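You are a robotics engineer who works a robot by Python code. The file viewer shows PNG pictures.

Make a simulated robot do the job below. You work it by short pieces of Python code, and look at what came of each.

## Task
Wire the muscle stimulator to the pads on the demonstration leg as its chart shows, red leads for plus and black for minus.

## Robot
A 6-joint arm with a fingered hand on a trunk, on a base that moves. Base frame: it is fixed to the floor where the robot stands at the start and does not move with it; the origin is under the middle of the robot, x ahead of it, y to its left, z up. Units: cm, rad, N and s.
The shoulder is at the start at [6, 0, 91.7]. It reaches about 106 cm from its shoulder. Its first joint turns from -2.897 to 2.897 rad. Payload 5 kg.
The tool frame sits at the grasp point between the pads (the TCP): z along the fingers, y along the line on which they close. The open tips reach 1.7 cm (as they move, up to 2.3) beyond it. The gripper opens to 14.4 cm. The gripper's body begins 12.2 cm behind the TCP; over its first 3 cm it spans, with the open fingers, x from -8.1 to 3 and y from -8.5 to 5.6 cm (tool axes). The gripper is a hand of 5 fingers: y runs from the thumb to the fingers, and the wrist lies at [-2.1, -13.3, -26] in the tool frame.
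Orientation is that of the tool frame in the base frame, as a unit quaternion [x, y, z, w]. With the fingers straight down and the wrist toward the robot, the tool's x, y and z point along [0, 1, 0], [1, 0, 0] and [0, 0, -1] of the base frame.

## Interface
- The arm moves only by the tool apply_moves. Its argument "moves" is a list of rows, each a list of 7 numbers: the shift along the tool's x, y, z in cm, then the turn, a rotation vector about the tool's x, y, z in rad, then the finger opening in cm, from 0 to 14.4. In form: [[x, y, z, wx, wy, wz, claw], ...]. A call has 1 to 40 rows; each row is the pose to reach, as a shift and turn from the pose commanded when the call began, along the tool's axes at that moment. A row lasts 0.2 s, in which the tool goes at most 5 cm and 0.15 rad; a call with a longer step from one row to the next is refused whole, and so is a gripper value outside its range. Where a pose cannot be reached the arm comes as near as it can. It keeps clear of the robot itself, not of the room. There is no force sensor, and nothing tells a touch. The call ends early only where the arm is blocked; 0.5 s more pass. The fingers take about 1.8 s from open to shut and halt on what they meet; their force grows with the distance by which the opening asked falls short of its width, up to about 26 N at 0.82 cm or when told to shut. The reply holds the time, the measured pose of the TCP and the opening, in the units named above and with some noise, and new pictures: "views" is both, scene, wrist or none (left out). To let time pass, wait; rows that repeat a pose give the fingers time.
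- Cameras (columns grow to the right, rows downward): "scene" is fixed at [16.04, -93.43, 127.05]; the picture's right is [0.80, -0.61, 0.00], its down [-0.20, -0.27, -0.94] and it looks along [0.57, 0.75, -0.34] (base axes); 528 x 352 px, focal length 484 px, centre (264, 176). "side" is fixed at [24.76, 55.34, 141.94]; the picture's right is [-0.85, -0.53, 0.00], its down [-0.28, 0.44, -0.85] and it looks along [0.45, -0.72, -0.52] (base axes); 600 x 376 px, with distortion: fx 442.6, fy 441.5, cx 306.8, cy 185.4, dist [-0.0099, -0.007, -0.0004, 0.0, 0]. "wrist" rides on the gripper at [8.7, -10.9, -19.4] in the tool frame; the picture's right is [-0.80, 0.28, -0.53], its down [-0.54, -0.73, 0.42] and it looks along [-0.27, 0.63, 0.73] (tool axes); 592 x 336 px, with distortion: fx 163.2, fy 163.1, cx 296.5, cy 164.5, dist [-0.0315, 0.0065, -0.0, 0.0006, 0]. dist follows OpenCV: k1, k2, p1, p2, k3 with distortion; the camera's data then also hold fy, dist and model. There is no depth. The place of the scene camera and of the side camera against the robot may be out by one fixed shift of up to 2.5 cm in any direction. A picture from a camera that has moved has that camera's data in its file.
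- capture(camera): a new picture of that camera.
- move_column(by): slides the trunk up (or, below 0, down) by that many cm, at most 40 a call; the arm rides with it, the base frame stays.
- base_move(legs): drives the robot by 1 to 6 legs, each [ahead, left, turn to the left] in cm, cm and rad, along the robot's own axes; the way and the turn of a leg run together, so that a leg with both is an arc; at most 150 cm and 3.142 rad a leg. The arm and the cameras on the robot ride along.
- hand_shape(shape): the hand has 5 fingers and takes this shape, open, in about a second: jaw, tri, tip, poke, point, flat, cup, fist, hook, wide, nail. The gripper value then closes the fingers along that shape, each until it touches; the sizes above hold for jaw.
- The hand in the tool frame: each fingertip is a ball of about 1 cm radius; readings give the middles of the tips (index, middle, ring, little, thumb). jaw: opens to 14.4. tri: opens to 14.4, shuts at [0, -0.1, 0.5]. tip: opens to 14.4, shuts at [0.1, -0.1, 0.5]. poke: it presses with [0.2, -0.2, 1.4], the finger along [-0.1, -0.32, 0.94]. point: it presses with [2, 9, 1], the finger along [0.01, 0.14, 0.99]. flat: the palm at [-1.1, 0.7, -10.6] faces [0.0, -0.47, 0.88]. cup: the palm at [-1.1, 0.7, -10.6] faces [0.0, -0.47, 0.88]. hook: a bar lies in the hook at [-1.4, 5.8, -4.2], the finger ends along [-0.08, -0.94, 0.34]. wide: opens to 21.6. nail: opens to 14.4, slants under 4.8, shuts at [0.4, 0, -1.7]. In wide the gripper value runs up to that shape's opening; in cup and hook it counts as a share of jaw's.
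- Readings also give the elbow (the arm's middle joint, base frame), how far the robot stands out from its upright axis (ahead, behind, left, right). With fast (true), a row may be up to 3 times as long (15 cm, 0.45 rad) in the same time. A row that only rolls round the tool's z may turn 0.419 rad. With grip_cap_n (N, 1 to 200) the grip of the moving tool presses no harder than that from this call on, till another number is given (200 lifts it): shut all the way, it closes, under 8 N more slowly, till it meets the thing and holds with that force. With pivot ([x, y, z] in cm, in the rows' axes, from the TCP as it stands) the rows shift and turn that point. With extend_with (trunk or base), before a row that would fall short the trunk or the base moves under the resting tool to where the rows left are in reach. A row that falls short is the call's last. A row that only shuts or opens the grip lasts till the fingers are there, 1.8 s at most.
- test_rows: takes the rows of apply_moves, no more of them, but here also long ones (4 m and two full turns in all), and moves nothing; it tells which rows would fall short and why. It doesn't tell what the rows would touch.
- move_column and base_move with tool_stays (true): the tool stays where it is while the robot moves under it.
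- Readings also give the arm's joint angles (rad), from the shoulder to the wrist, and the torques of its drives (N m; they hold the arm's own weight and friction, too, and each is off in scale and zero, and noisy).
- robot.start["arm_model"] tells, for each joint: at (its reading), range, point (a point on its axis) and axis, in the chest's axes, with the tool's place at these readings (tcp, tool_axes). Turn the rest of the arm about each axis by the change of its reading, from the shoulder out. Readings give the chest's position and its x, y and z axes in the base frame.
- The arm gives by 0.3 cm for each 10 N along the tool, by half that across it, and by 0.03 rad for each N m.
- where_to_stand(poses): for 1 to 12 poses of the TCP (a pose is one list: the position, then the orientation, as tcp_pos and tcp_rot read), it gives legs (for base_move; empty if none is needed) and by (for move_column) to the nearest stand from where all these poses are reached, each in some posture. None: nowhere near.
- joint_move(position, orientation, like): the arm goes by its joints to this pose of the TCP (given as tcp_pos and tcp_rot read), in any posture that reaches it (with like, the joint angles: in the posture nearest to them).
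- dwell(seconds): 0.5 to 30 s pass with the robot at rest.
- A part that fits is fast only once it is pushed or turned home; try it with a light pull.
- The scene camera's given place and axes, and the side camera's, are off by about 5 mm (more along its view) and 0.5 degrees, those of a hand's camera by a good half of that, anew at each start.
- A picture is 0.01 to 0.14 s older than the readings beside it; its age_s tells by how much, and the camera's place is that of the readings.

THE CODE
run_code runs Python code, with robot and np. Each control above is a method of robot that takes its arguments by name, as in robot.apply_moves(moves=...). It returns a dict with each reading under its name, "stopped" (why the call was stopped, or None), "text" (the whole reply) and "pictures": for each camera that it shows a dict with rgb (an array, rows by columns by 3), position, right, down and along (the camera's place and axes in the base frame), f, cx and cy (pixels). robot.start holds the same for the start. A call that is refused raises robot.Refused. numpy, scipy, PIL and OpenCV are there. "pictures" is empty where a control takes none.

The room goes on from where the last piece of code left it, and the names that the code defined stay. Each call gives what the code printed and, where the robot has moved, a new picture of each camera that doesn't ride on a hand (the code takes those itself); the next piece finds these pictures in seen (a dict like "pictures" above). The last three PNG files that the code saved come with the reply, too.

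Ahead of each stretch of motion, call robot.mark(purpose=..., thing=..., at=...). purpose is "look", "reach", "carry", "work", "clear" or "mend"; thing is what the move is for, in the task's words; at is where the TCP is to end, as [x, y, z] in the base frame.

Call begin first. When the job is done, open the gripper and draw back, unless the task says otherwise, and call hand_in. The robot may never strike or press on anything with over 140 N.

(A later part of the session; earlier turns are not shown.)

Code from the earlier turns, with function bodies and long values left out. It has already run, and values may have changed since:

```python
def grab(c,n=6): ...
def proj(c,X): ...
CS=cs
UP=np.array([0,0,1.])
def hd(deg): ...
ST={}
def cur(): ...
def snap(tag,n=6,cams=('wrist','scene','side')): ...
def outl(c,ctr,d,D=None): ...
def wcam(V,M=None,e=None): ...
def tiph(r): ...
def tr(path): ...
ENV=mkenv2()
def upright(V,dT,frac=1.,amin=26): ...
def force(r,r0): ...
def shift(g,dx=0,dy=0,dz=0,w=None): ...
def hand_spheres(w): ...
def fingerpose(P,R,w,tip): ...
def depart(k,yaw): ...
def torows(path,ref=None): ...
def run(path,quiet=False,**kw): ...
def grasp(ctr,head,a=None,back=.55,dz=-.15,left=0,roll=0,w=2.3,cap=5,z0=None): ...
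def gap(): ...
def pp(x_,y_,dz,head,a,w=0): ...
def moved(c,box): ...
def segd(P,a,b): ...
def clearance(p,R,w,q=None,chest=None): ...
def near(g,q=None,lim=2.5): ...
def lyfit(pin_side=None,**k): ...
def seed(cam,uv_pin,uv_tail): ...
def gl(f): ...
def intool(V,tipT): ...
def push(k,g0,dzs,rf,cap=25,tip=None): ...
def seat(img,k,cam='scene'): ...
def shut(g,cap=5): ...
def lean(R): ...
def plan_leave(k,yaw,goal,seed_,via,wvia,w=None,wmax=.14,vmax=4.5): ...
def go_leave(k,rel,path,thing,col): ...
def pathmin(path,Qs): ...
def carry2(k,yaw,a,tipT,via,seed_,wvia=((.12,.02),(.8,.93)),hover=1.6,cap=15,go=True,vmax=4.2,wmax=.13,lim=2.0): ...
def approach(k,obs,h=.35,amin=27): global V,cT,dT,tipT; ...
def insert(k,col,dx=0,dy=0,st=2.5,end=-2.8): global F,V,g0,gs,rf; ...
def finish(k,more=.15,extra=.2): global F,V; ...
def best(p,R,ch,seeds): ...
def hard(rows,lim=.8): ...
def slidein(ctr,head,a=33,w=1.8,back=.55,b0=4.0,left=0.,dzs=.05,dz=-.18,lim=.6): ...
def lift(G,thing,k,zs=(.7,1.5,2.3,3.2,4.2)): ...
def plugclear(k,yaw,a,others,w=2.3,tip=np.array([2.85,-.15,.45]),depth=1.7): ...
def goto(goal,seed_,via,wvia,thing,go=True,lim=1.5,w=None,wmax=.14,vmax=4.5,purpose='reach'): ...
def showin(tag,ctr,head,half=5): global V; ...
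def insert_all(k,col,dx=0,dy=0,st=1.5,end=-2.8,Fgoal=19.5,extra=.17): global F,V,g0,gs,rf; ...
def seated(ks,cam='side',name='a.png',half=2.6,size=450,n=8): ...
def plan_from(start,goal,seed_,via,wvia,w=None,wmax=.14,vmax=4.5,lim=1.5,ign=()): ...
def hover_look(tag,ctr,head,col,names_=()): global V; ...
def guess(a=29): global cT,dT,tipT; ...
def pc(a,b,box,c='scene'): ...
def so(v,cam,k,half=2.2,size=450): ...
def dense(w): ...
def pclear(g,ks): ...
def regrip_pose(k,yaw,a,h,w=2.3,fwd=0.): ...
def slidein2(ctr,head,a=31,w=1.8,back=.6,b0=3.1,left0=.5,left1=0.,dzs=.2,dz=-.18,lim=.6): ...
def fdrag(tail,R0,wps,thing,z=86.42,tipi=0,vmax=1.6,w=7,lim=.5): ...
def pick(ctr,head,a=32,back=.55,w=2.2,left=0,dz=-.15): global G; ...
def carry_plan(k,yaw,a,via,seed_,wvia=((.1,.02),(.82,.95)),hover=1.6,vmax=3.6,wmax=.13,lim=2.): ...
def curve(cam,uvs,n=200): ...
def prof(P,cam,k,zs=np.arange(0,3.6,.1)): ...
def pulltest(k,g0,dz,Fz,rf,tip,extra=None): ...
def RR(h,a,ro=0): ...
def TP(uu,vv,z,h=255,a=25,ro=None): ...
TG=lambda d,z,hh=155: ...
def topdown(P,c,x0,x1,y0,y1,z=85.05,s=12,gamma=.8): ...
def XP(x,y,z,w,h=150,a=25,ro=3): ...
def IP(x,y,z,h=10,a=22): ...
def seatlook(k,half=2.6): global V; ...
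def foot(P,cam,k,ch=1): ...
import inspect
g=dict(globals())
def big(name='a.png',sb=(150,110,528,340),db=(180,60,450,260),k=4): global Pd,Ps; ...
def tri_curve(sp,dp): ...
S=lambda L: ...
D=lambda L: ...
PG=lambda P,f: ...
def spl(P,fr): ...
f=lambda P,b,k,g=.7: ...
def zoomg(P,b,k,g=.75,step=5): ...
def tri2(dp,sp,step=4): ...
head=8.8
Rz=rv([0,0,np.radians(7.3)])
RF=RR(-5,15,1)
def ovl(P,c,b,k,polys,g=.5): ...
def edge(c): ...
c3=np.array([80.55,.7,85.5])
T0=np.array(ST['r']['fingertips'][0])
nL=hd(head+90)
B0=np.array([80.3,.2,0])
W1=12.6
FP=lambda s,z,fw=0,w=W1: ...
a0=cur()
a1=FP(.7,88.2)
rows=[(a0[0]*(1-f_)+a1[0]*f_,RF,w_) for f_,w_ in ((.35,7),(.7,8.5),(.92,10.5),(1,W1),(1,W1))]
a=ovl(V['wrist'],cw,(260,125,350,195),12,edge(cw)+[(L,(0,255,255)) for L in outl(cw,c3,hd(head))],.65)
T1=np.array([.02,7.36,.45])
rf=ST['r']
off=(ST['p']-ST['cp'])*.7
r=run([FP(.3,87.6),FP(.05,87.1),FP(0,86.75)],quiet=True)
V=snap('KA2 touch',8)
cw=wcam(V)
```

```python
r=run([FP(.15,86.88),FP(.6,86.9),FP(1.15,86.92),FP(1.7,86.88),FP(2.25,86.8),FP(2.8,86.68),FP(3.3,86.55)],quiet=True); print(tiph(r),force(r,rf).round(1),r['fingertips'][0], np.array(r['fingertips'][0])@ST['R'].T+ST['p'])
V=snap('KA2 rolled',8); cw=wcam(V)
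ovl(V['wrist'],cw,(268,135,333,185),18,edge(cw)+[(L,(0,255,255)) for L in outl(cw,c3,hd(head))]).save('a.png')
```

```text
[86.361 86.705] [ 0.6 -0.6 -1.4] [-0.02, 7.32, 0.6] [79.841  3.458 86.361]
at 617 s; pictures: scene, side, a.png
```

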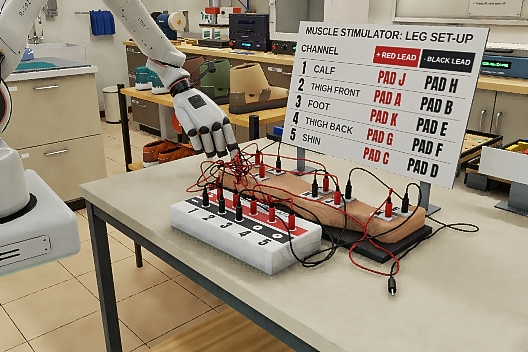

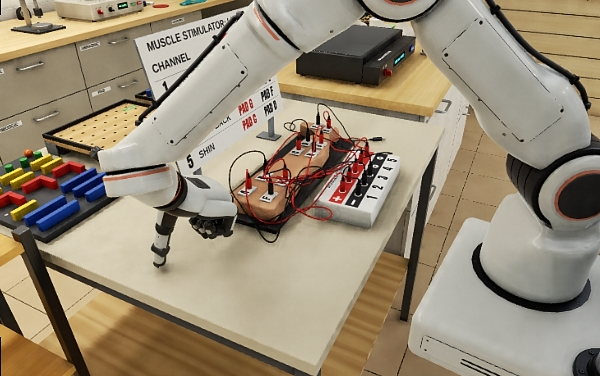

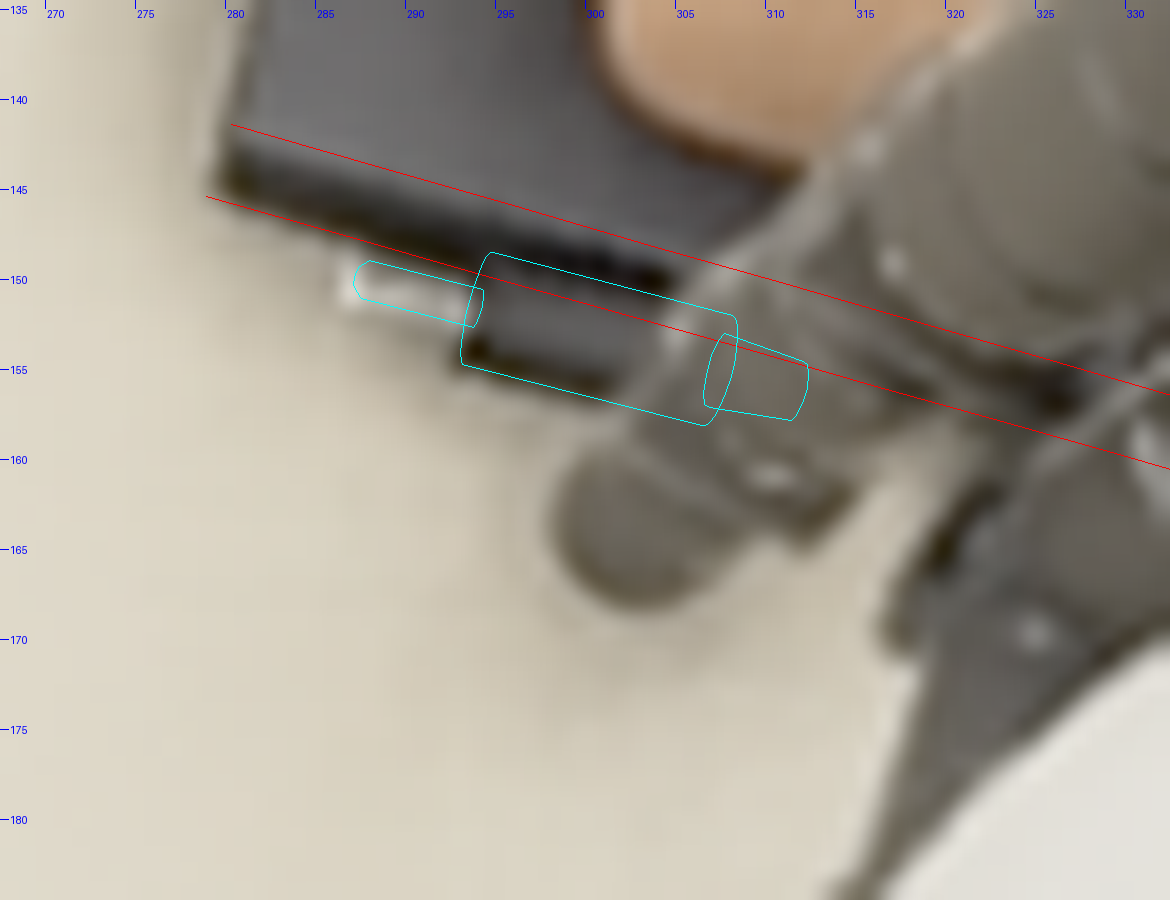

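```python
T1=np.array([0,7.34,.55]); rf=ST['r']; off=np.array([0,-.02,0])
XY=lambda x,y,z,R_=None:fingerpose(np.array([x,y,z])-off,RF if R_ is None else R_,W1,T1)
robot.mark(purpose='work',thing='slide the black plug of pad F along the plate',at=XY(87,2.5,86.9)[0].tolist())
r=run([XY(80,3.1,87.4),XY(80.3,1.8,87.8),XY(80.55,.75,87.6),XY(80.6,.62,87.2),XY(80.6,.62,86.95)],quiet=True)
F=force(r,rf); print(tiph(r),F.round(1),r['fingertips'][0], np.array(r['fingertips'][0])@ST['R'].T+ST['p'])
def wl(tag,b=(268,140,333,190),k=18,plug=None):
    global V,cw
    V=snap(tag,8); cw=wcam(V); r=ST['r']; T=np.array(r['fingertips'][0])@ST['R'].T+ST['p']; print('tip',T.round(2),r['fingertips'][0],'F',force(r,rf).round(1))
    pl=[(L,(0,255,255)) for L in outl(cw,plug[0],hd(plug[1]))] if plug else []
    ovl(V['wrist'],cw,b,k,edge(cw)+pl).save('a.png')
wl('KA2 on top',plug=(np.array([80.6,.72,85.5]),8.8))
```

```text
[87.221 87.473] [-0.8  1.1  7. ] [-0.02, 7.42, 0.59] [80.38   0.596 87.221]
tip [80.38  0.6  87.22] [-0.02, 7.42, 0.59] F [-0.8  1.1  7. ]
at 618 s; pictures: scene, side, a.png
```

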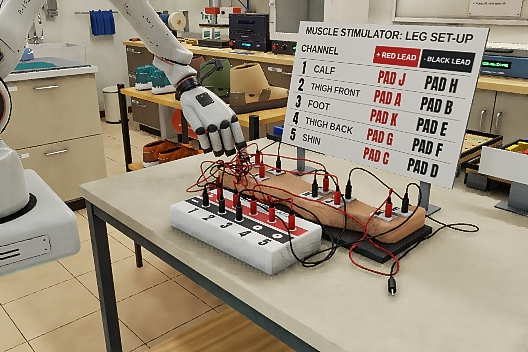

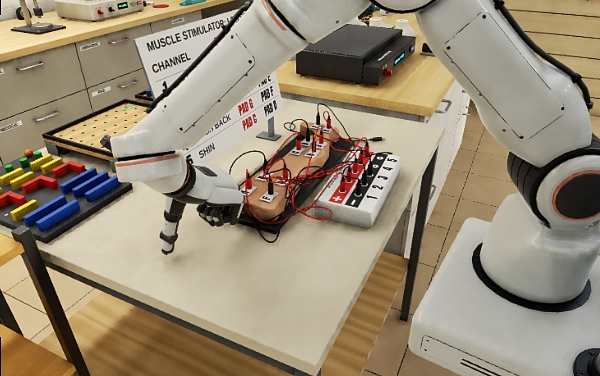

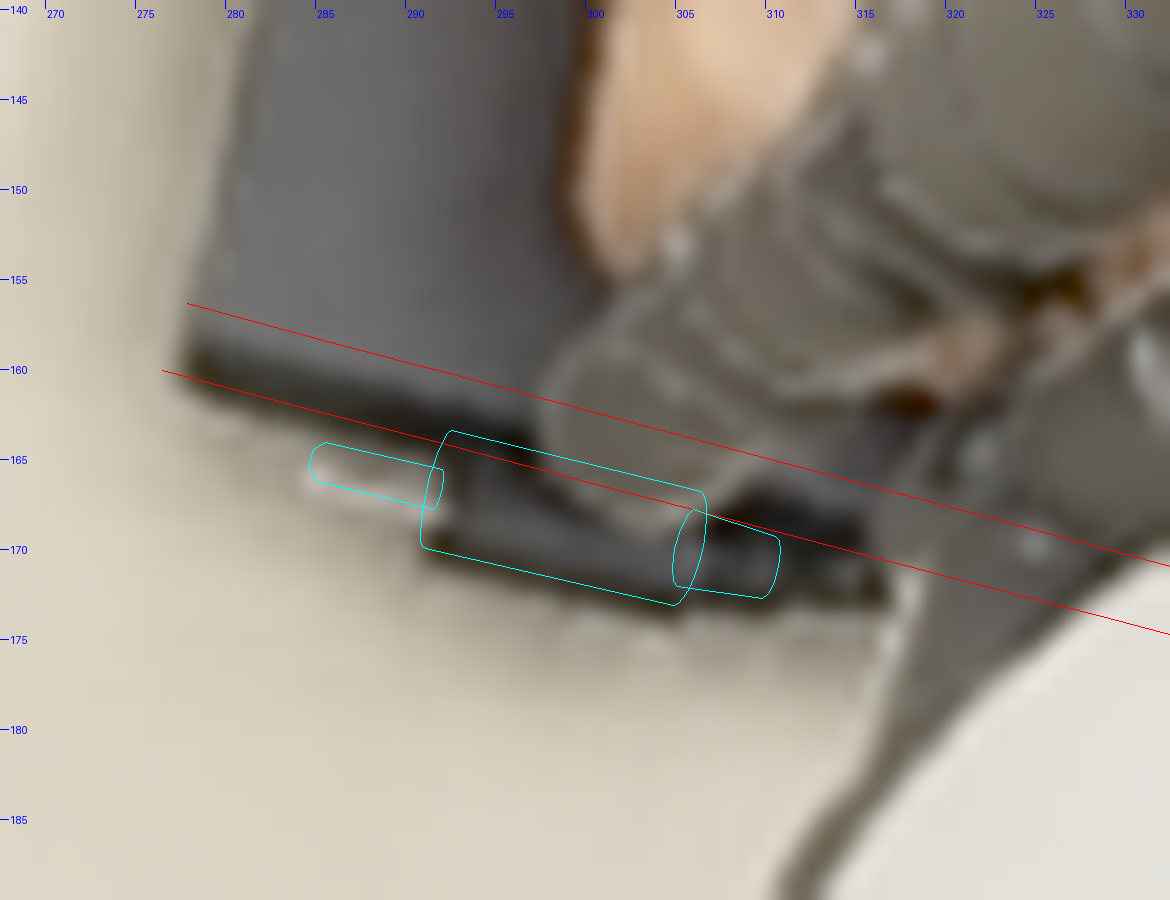

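```python
S0=np.array([80.6,.62]); dd=hd(18)[:2]
r=run([XY(*(S0+s*dd),86.98) for s in (.5,1.2,2.0,2.8,3.4)],quiet=True)
wl('KA2 slide1',plug=(np.r_[np.array([80.6,.86])+3.3*dd,85.5],12))
```

```text
tip [83.72  1.67 86.79] [-0.01, 7.25, 0.61] F [-0.6 -0.1 -0.9]
at 620 s; pictures: scene, side, a.png
```

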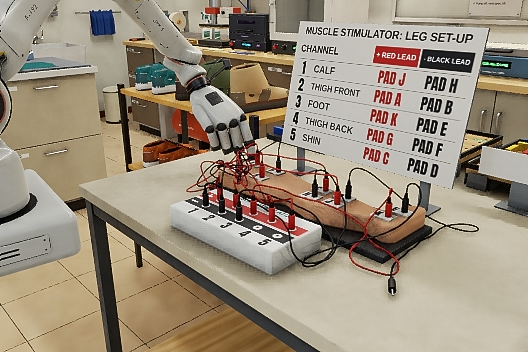

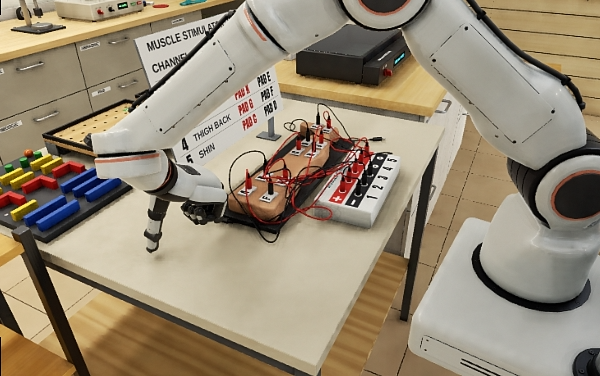

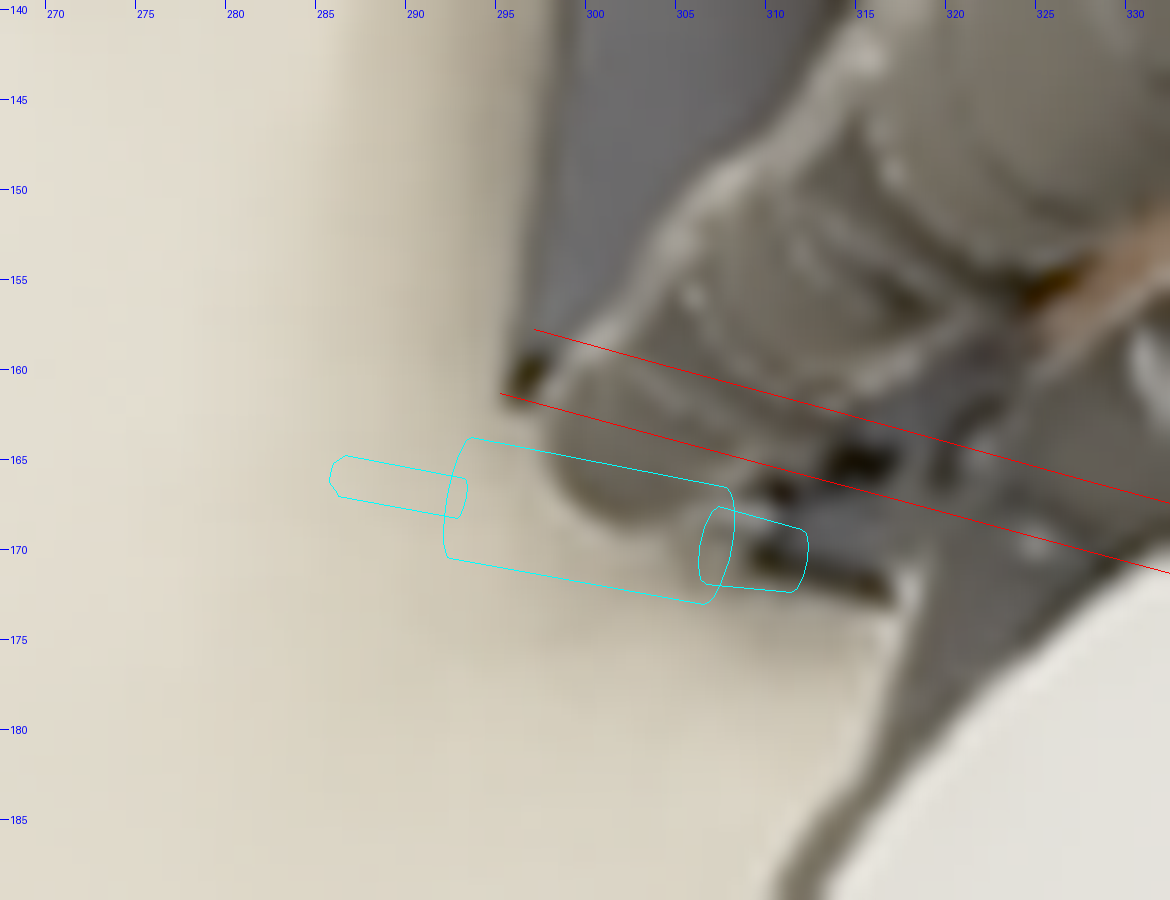

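```python
c4=np.array([80.6,.82]); h4=hd(10)[:2]; n4=hd(100)[:2]
PB=lambda s,l,z:XY(*(c4+s*h4+l*n4),z)
rows=[XY(83.4,1.6,87.7),PB(.5,.1,88.1),PB(-2.0,0,87.9),PB(-2.55,-.08,87.3),PB(-2.5,-.1,86.85)]
r=run(rows,quiet=True); print(tiph(r),force(r,rf).round(1),np.array(r['fingertips'][0])@ST['R'].T+ST['p'])
r=run([PB(s,-.1,86.8) for s in (-2.1,-1.5,-.9,-.3)],quiet=True)
wl('KA2 push1',b=(258,135,333,190),k=16,plug=(np.r_[c4+1.8*h4,85.5],10))
```

```text
[87.406 87.463] [0.  1.9 9.7] [78.171  0.14  87.406]
tip [80.21  0.33 87.39] [0.2, 7.57, 0.48] F [-3.5 -2.3  7.9]
at 622 s; pictures: scene, side, a.png
```

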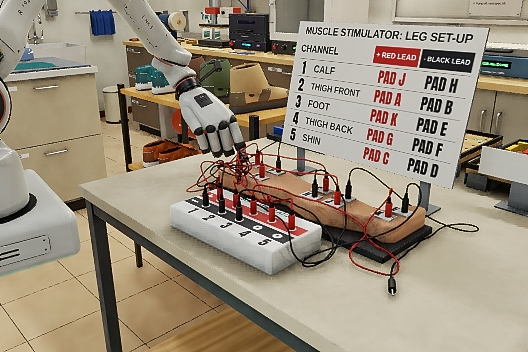

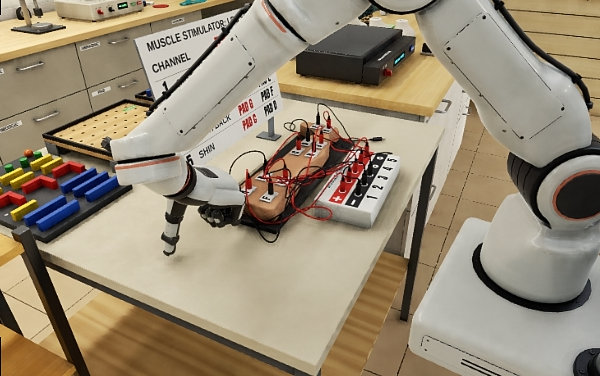

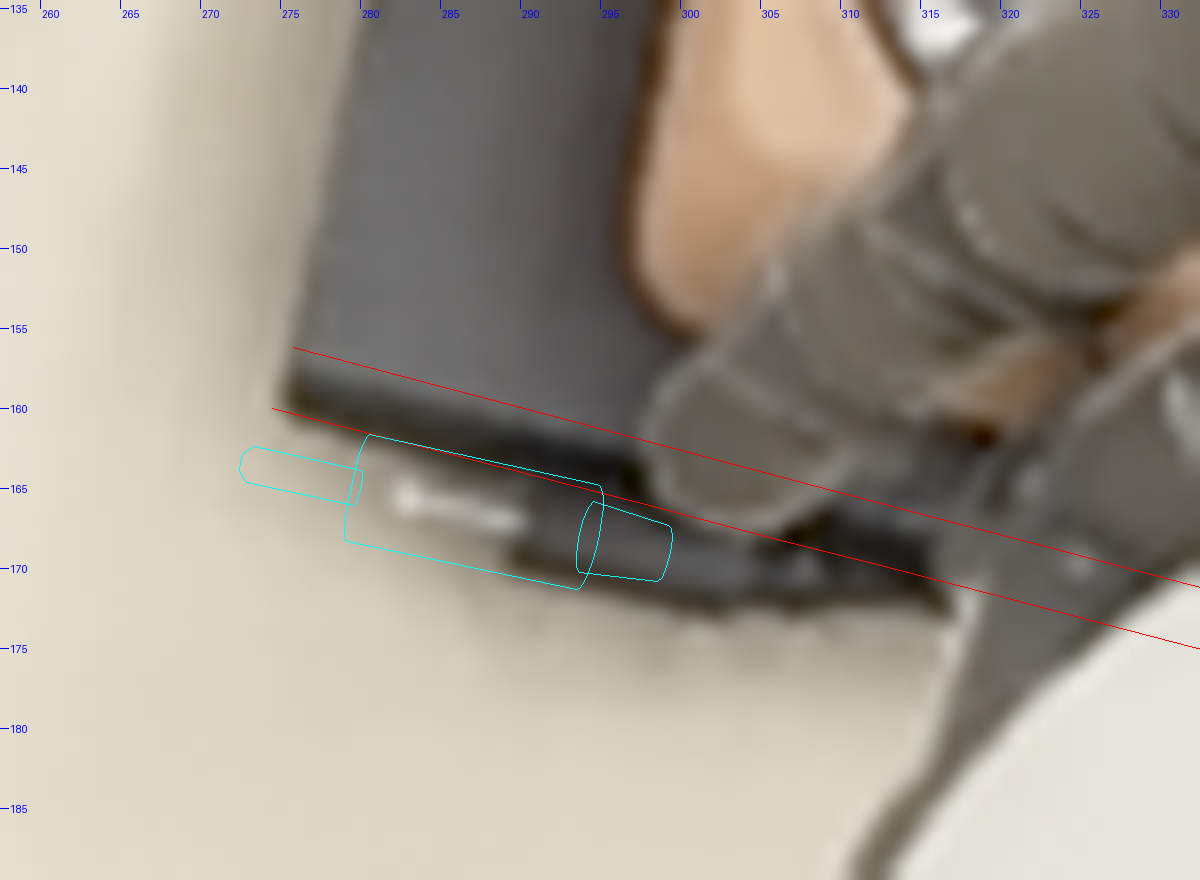

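```python
Pd=grab('side',16); Ps=grab('scene',12)
ft=np.array(ST['r']['fingertips'])@ST['R'].T+ST['p']; print(ft.round(2))
def circ(c,P,r_):
    C=c['C']; d=P-C; d/=np.linalg.norm(d); a=np.cross(d,UP); a/=np.linalg.norm(a); b=np.cross(d,a); t=np.linspace(0,2*np.pi,30)[:,None]
    return proj(c,P+r_*(np.cos(t)*a+np.sin(t)*b))
ovl(Pd,CS['side'],(150,195,260,265),15,[(circ(CS['side'],ft[i],1.0),(0,255,0)) for i in (0,4)]+edge(CS['side']),.6).save('a.png')
ovl(Ps,CS['scene'],(195,120,275,190),15,[(circ(CS['scene'],ft[i],1.0),(0,255,0)) for i in (0,4)],.7).save('b.png')
V=snap('KA2 push1b',16); cw=wcam(V)
ovl(V['wrist'],cw,(240,110,350,290),6,[(circ(cw,ft[i],1.0),(0,255,0)) for i in (0,4)],.6).save('c.png')
```

```text
[[80.21  0.33 87.39]
 [77.68  8.76 93.9 ]
 [75.26  9.44 94.56]
 [73.38  9.64 94.92]
 [81.3  15.32 87.33]]
at 622 s; pictures: a.png, b.png, c.png
```

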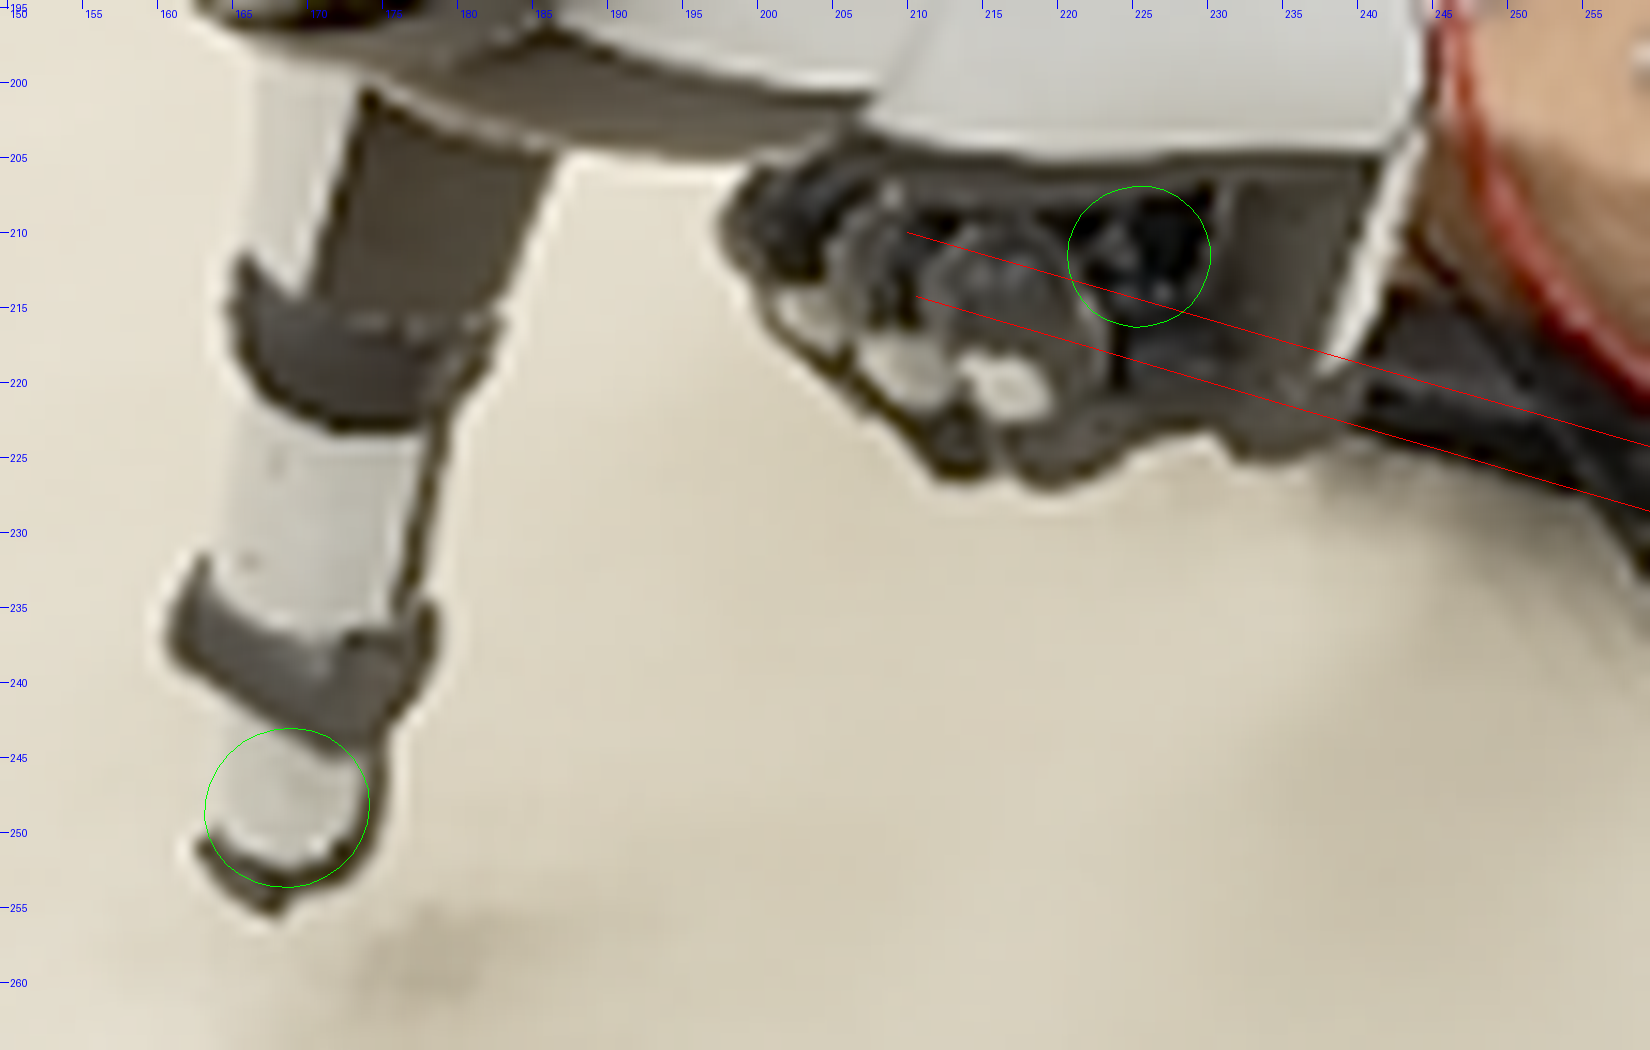

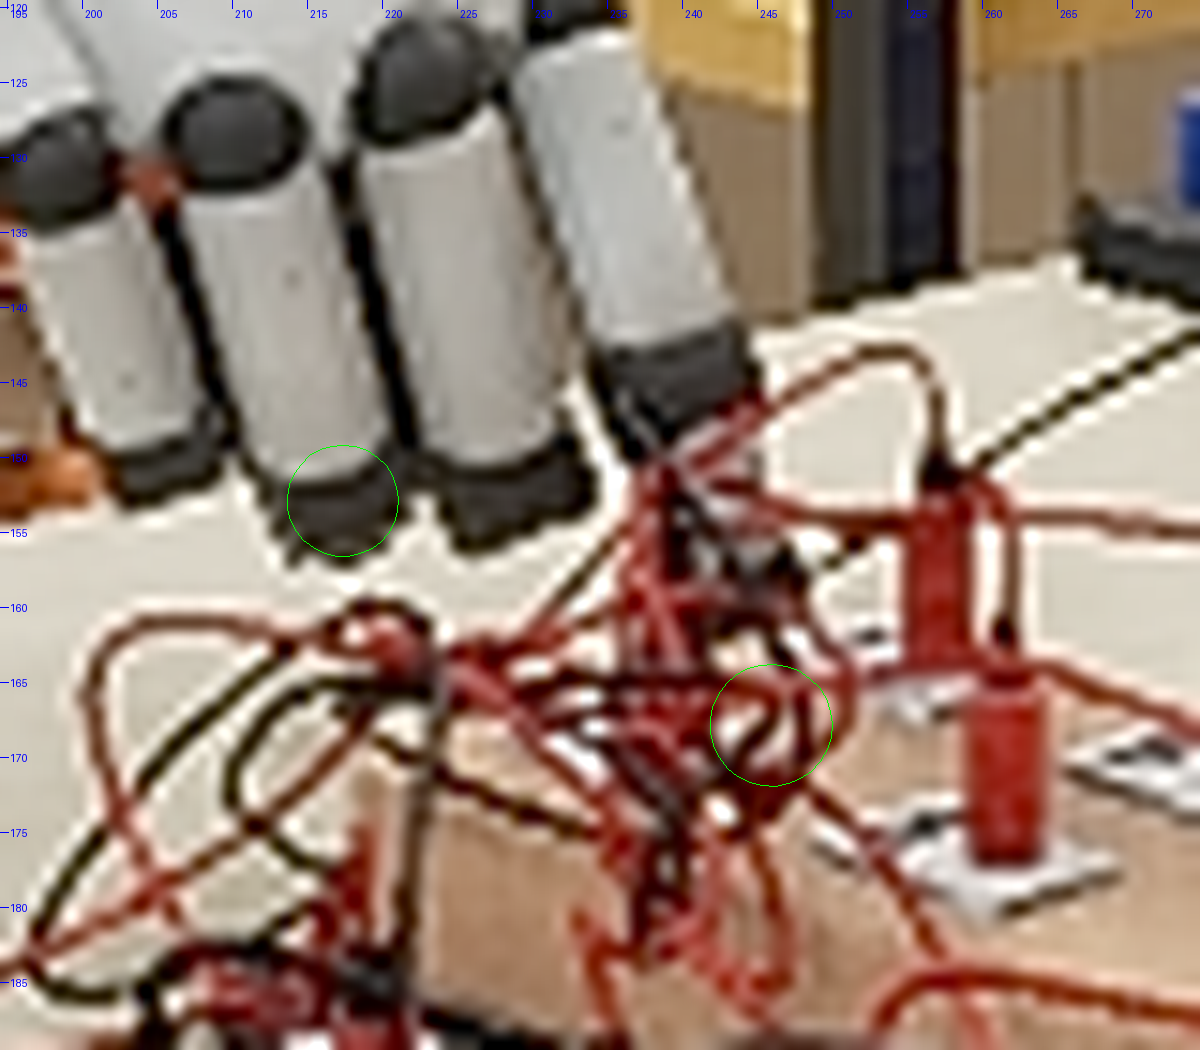

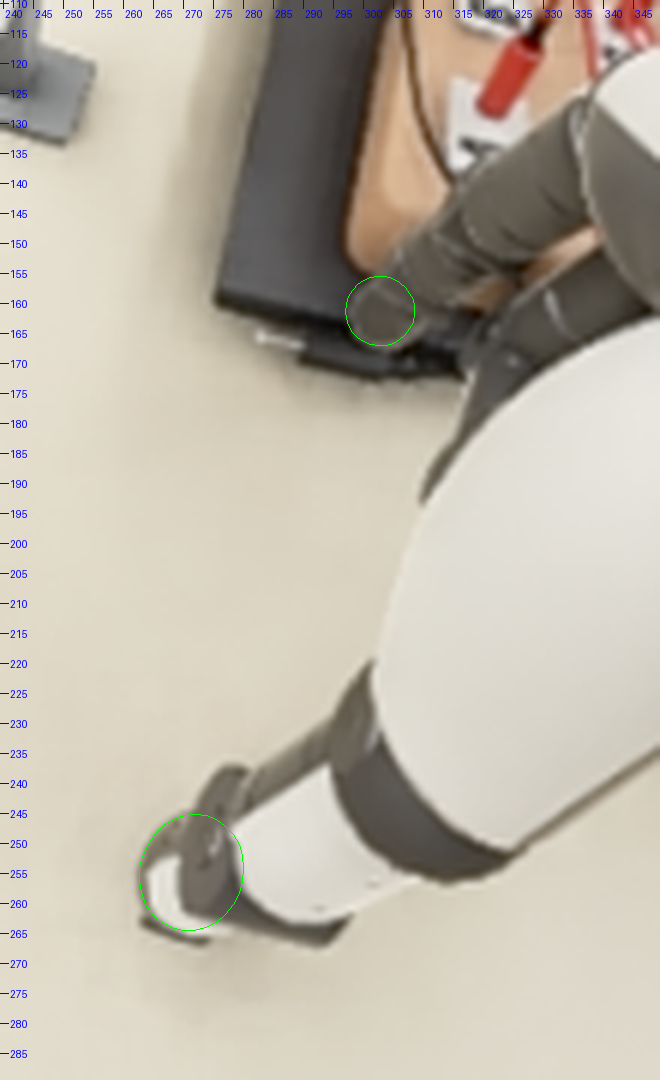

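```python
robot.mark(purpose='work',thing='rake the black plug of pad F off the plate with the nail',at=XY(80,7,86.4)[0].tolist())
r=run([XY(80.3,.9,86.9),XY(80.25,1.2,86.8),XY(80.2,1.45,86.65),XY(80.2,1.7,86.55)],quiet=True)
wl('KA2 rake1',b=(268,140,333,185),k=20,plug=(np.array([80.6,.85,85.5]),9))
```

```text
tip [80.23  1.42 86.89] [0.08, 7.41, 0.61] F [ 0.2 -1.8  9.2]
Traceback (most recent call last):
  File "code336", line 3, in <module>
    wl('KA2 rake1',b=(268,140,333,185),k=20,plug=(np.array([80.6,.85,85.5]),9))
    ~~^^^^^^^^^^^^^^^^^^^^^^^^^^^^^^^^^^^^^^^^^^^^^^^^^^^^^^^^^^^^^^^^^^^^^^^^^
  File "code332", line 9, in wl
    pl=[(L,(0,255,255)) for L in outl(cw,plug[0],hd(plug[1]))] if plug else []
                                 ~~~~^^^^^^^^^^^^^^^^^^^^^^^^
  File "code335", line 4, in circ
    C=c['C']; d=P-C; d/=np.linalg.norm(d); a=np.cross(d,UP); a/=np.linalg.norm(a); b=np.cross(d,a); t=np.linspace(0,2*np.pi,30)[:,None]
      ~^^^^^
IndexError: only integers, slices (`:`), ellipsis (`...`), numpy.newaxis (`None`) and integer or boolean arrays are valid indices
at 624 s; pictures: scene, side
```

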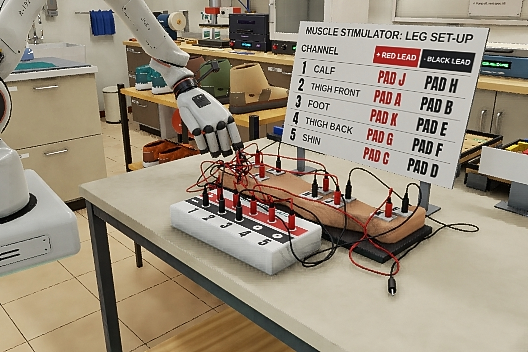

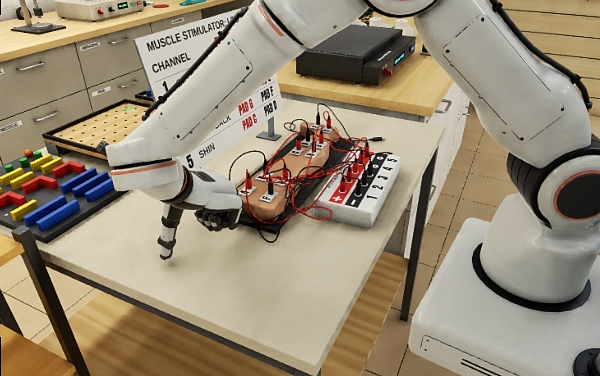

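```python
ballcirc=circ
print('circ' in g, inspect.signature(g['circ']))
circ=g['circ']
print([n for n in ('tri_curve','spl','big','zoomg','tri2','ovl','edge','wl','XY','PB','FP','PG','S','D','sl','f','rest','E0','E1','Rz','sP','sM','sB','T0','T1','W1','B0','S0','RF','nL','dd','c3','c4','h4','n4','fl','g') if n in g])
wl('KA2 rake1',b=(268,140,333,185),k=20,plug=(np.array([80.6,.85,85.5]),9))
```

```text
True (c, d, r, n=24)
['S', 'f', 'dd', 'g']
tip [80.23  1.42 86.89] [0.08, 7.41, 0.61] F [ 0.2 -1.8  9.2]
at 624 s; pictures: a.png
```

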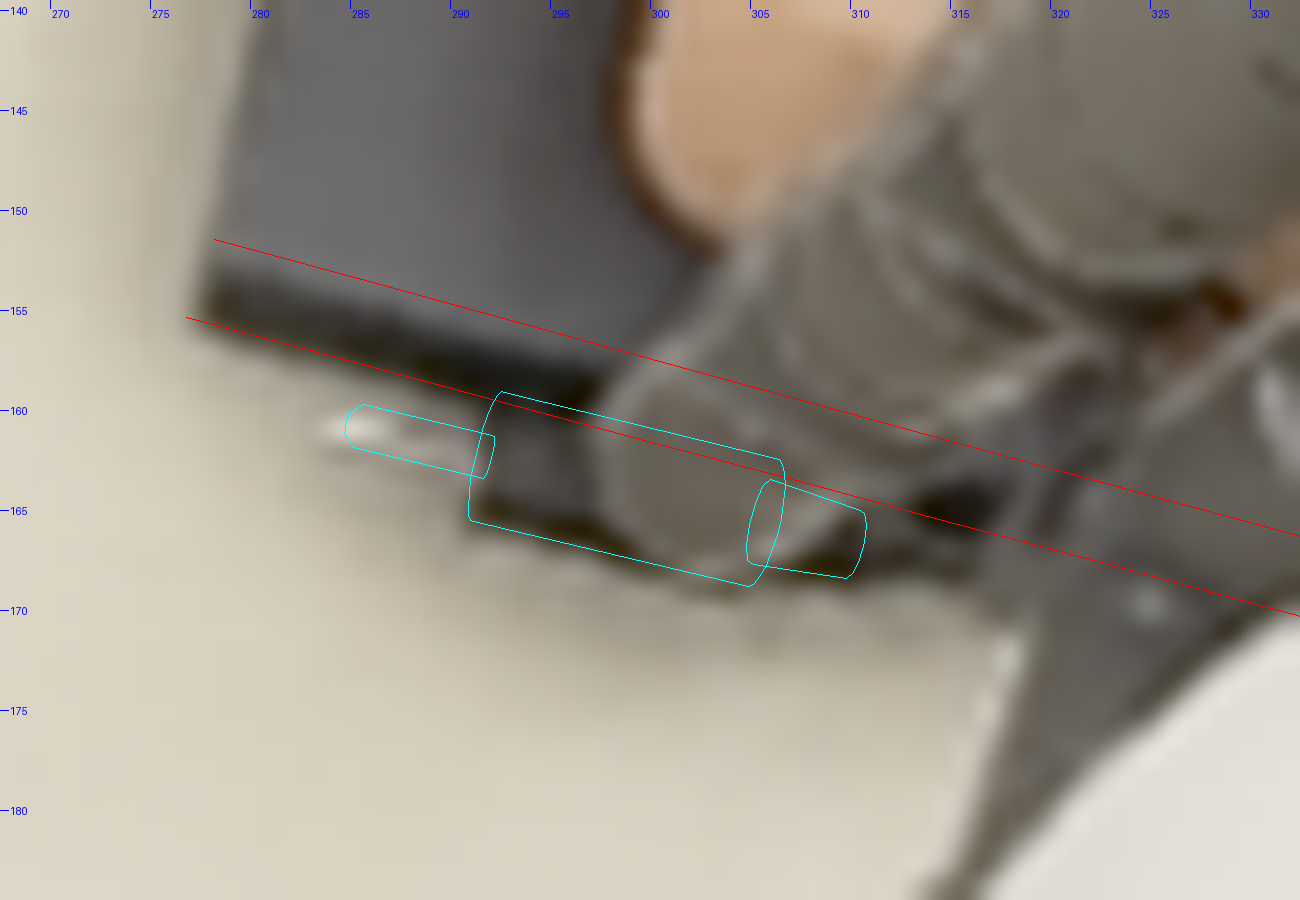

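```python
r=run([XY(80.25,1.55,86.85),XY(80.25,1.6,87.02),XY(80.2,2.0,87.03),XY(80.1,2.6,87.03),XY(80.0,3.2,87.03)],quiet=True)
wl('KA2 rake2',b=(268,135,333,185),k=20,plug=(np.array([80.4,2.6,85.5]),9))
```

```text
tip [79.97  3.2  86.99] [0.0, 7.31, 0.59] F [-0.2  0.4  0.8]
at 625 s; pictures: scene, side, a.png
```

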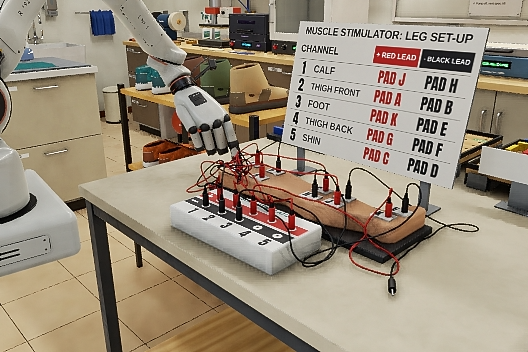

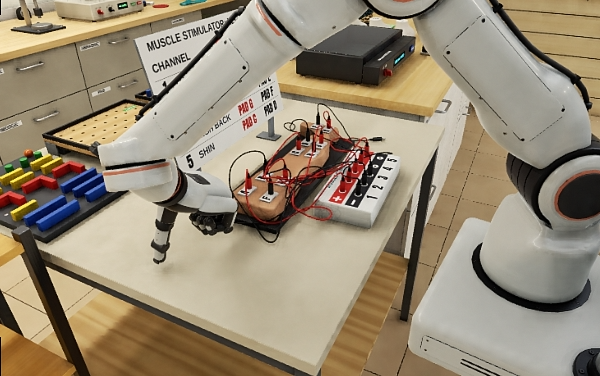

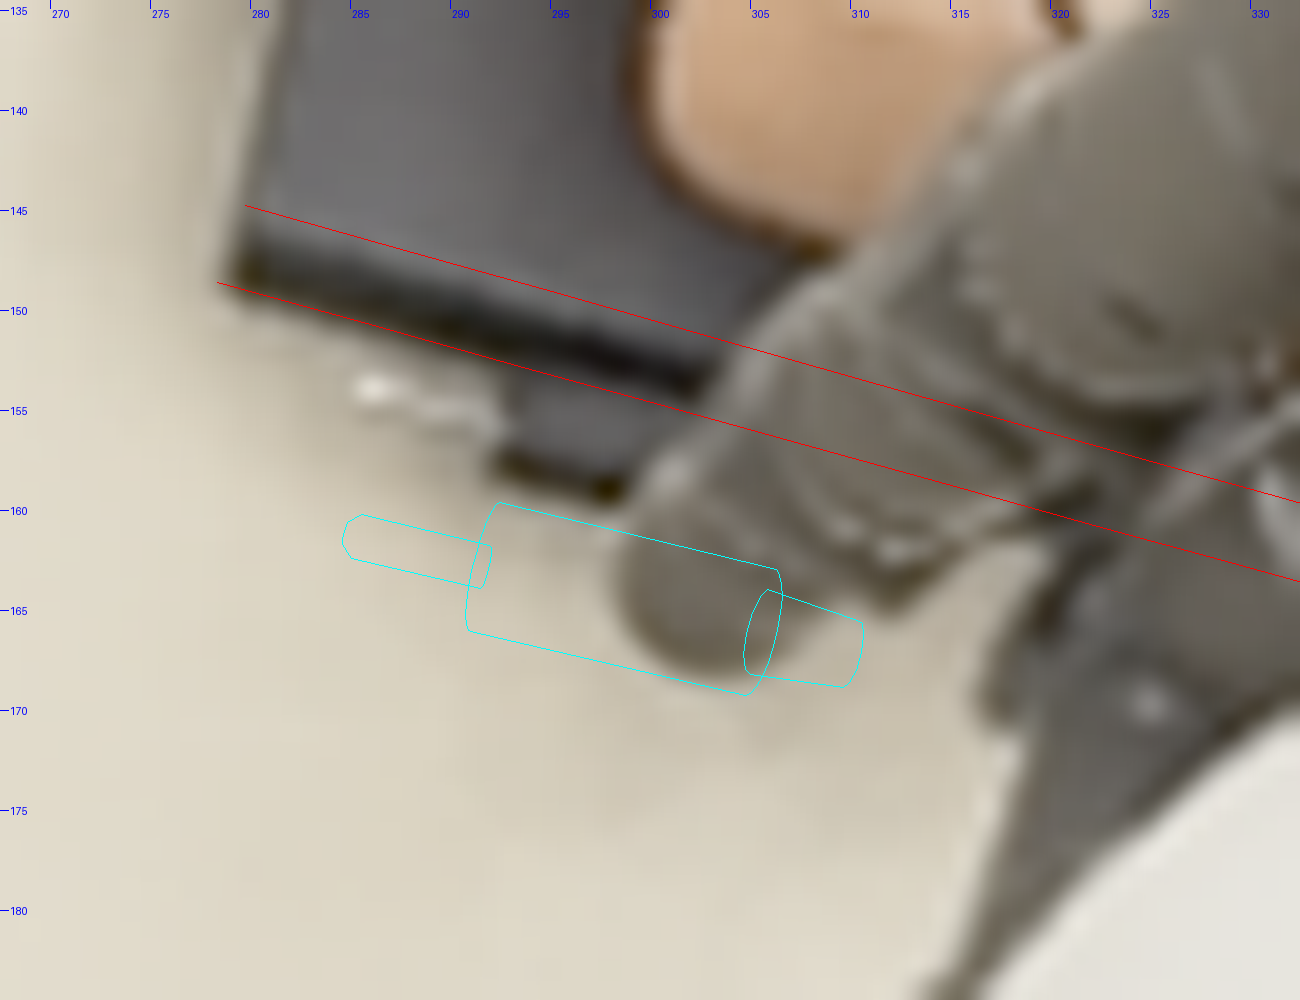

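```python
rows=[XY(79.2,2.6,87.5),XY(78,1.4,87.6),XY(77.45,.9,87.2),XY(77.4,.85,86.6),XY(77.4,.85,86.25),XY(77.4,.85,86.05)]
r=run(rows,quiet=True)
wl('KA2 cord',b=(255,135,333,185),k=16,plug=(np.array([80.6,.95,85.5]),9))
```

```text
tip [77.32  0.93 86.21] [0.08, 7.15, 0.6] F [-0.6  1.6  4.7]
at 629 s; pictures: scene, side, a.png
```

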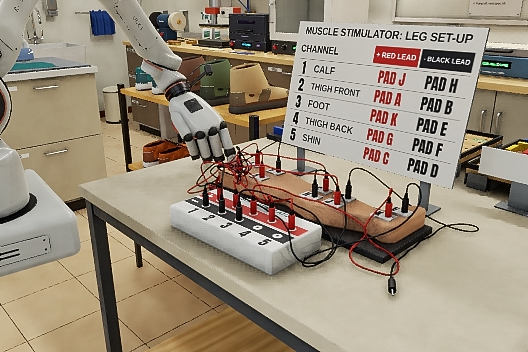

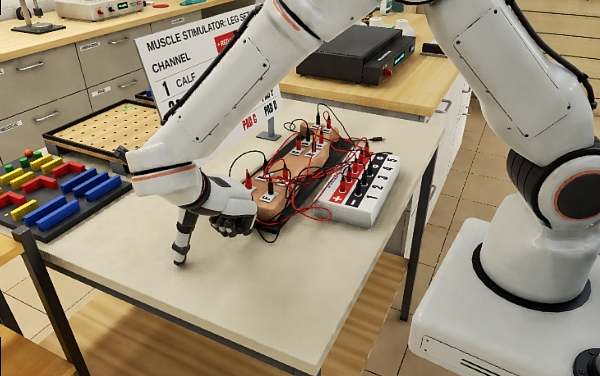

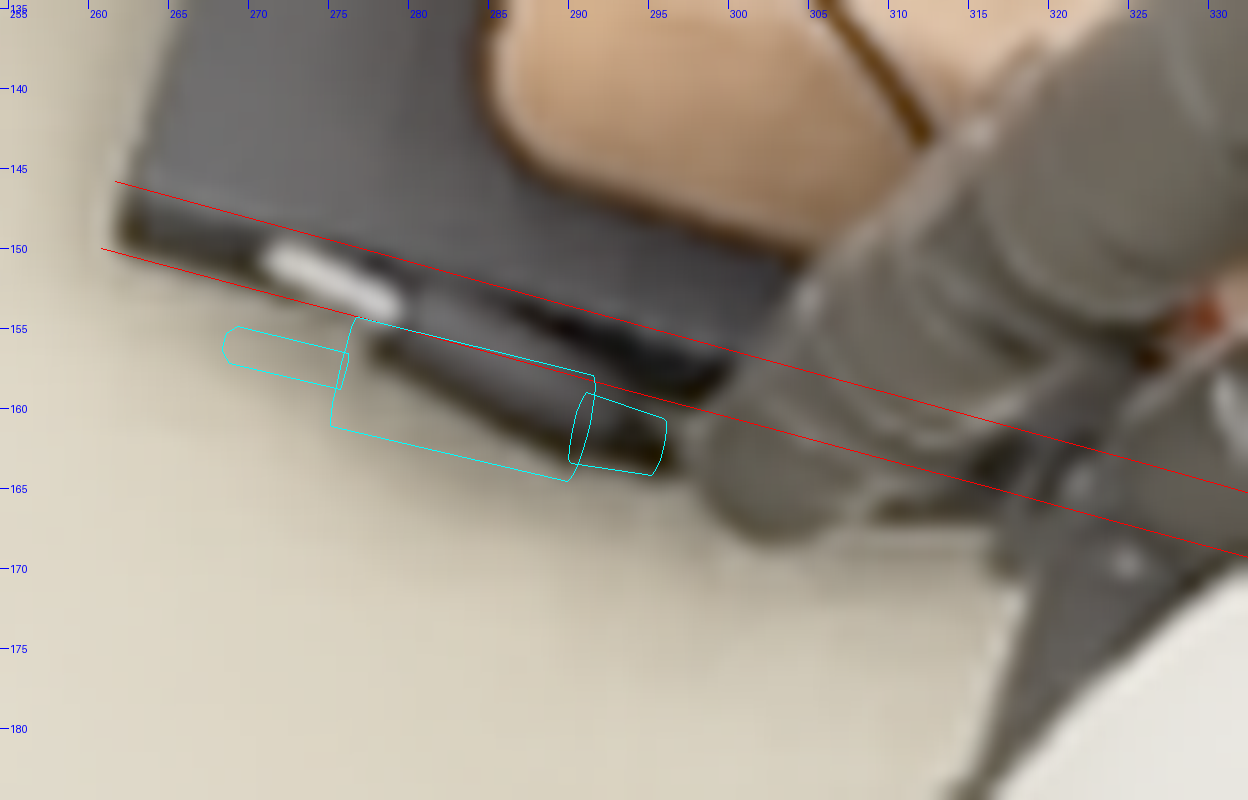

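```python
S0=np.array([77.4,.85]); dd=hd(84)[:2]
r=run([XY(*(S0+s*dd),86.07) for s in (.5,1.2,2.0,2.8,3.5)],quiet=True)
wl('KA2 cord2',b=(255,120,345,190),k=13)
```

```text
tip [77.57  4.19 86.03] [0.03, 7.42, 0.61] F [ 0.2 -0.3  2.8]
at 631 s; pictures: scene, side, a.png
```

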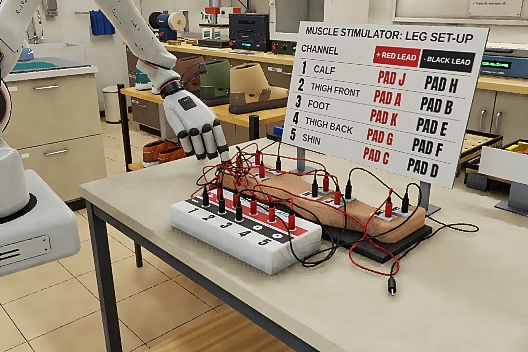

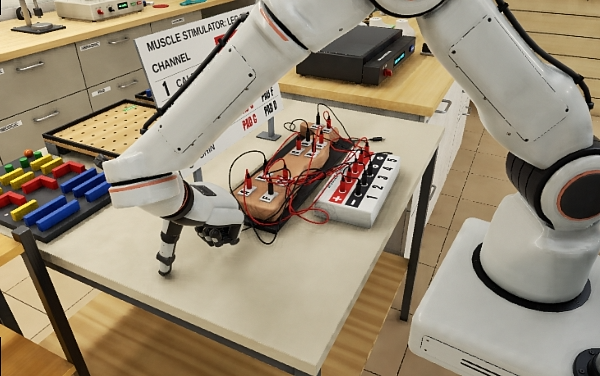

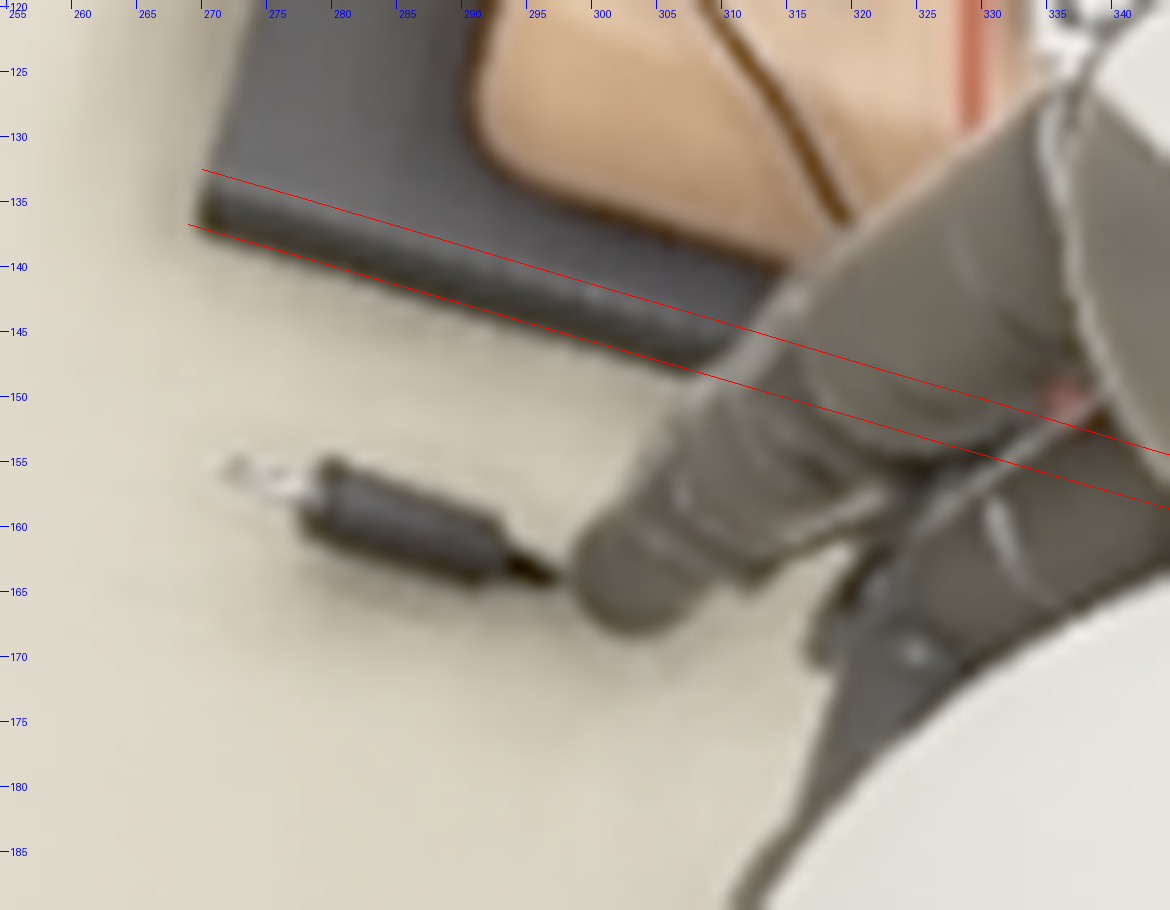

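```python
S0=np.array([77.77,4.33]); dd=hd(66)[:2]
r=run([XY(*(S0+s*dd),86.03) for s in (.5,1.4,2.5,3.7,4.8,5.6,6.0)],quiet=True)
wl('KA2 cord3',b=(245,90,345,190),k=10)
big()
r0_=ST['r']
```

```text
tip [80.03  9.72 86.36] [0.04, 7.29, 0.39] F [-0.8 -1.9 -0.6]
at 633 s; pictures: scene, side, a.png, b.png
```

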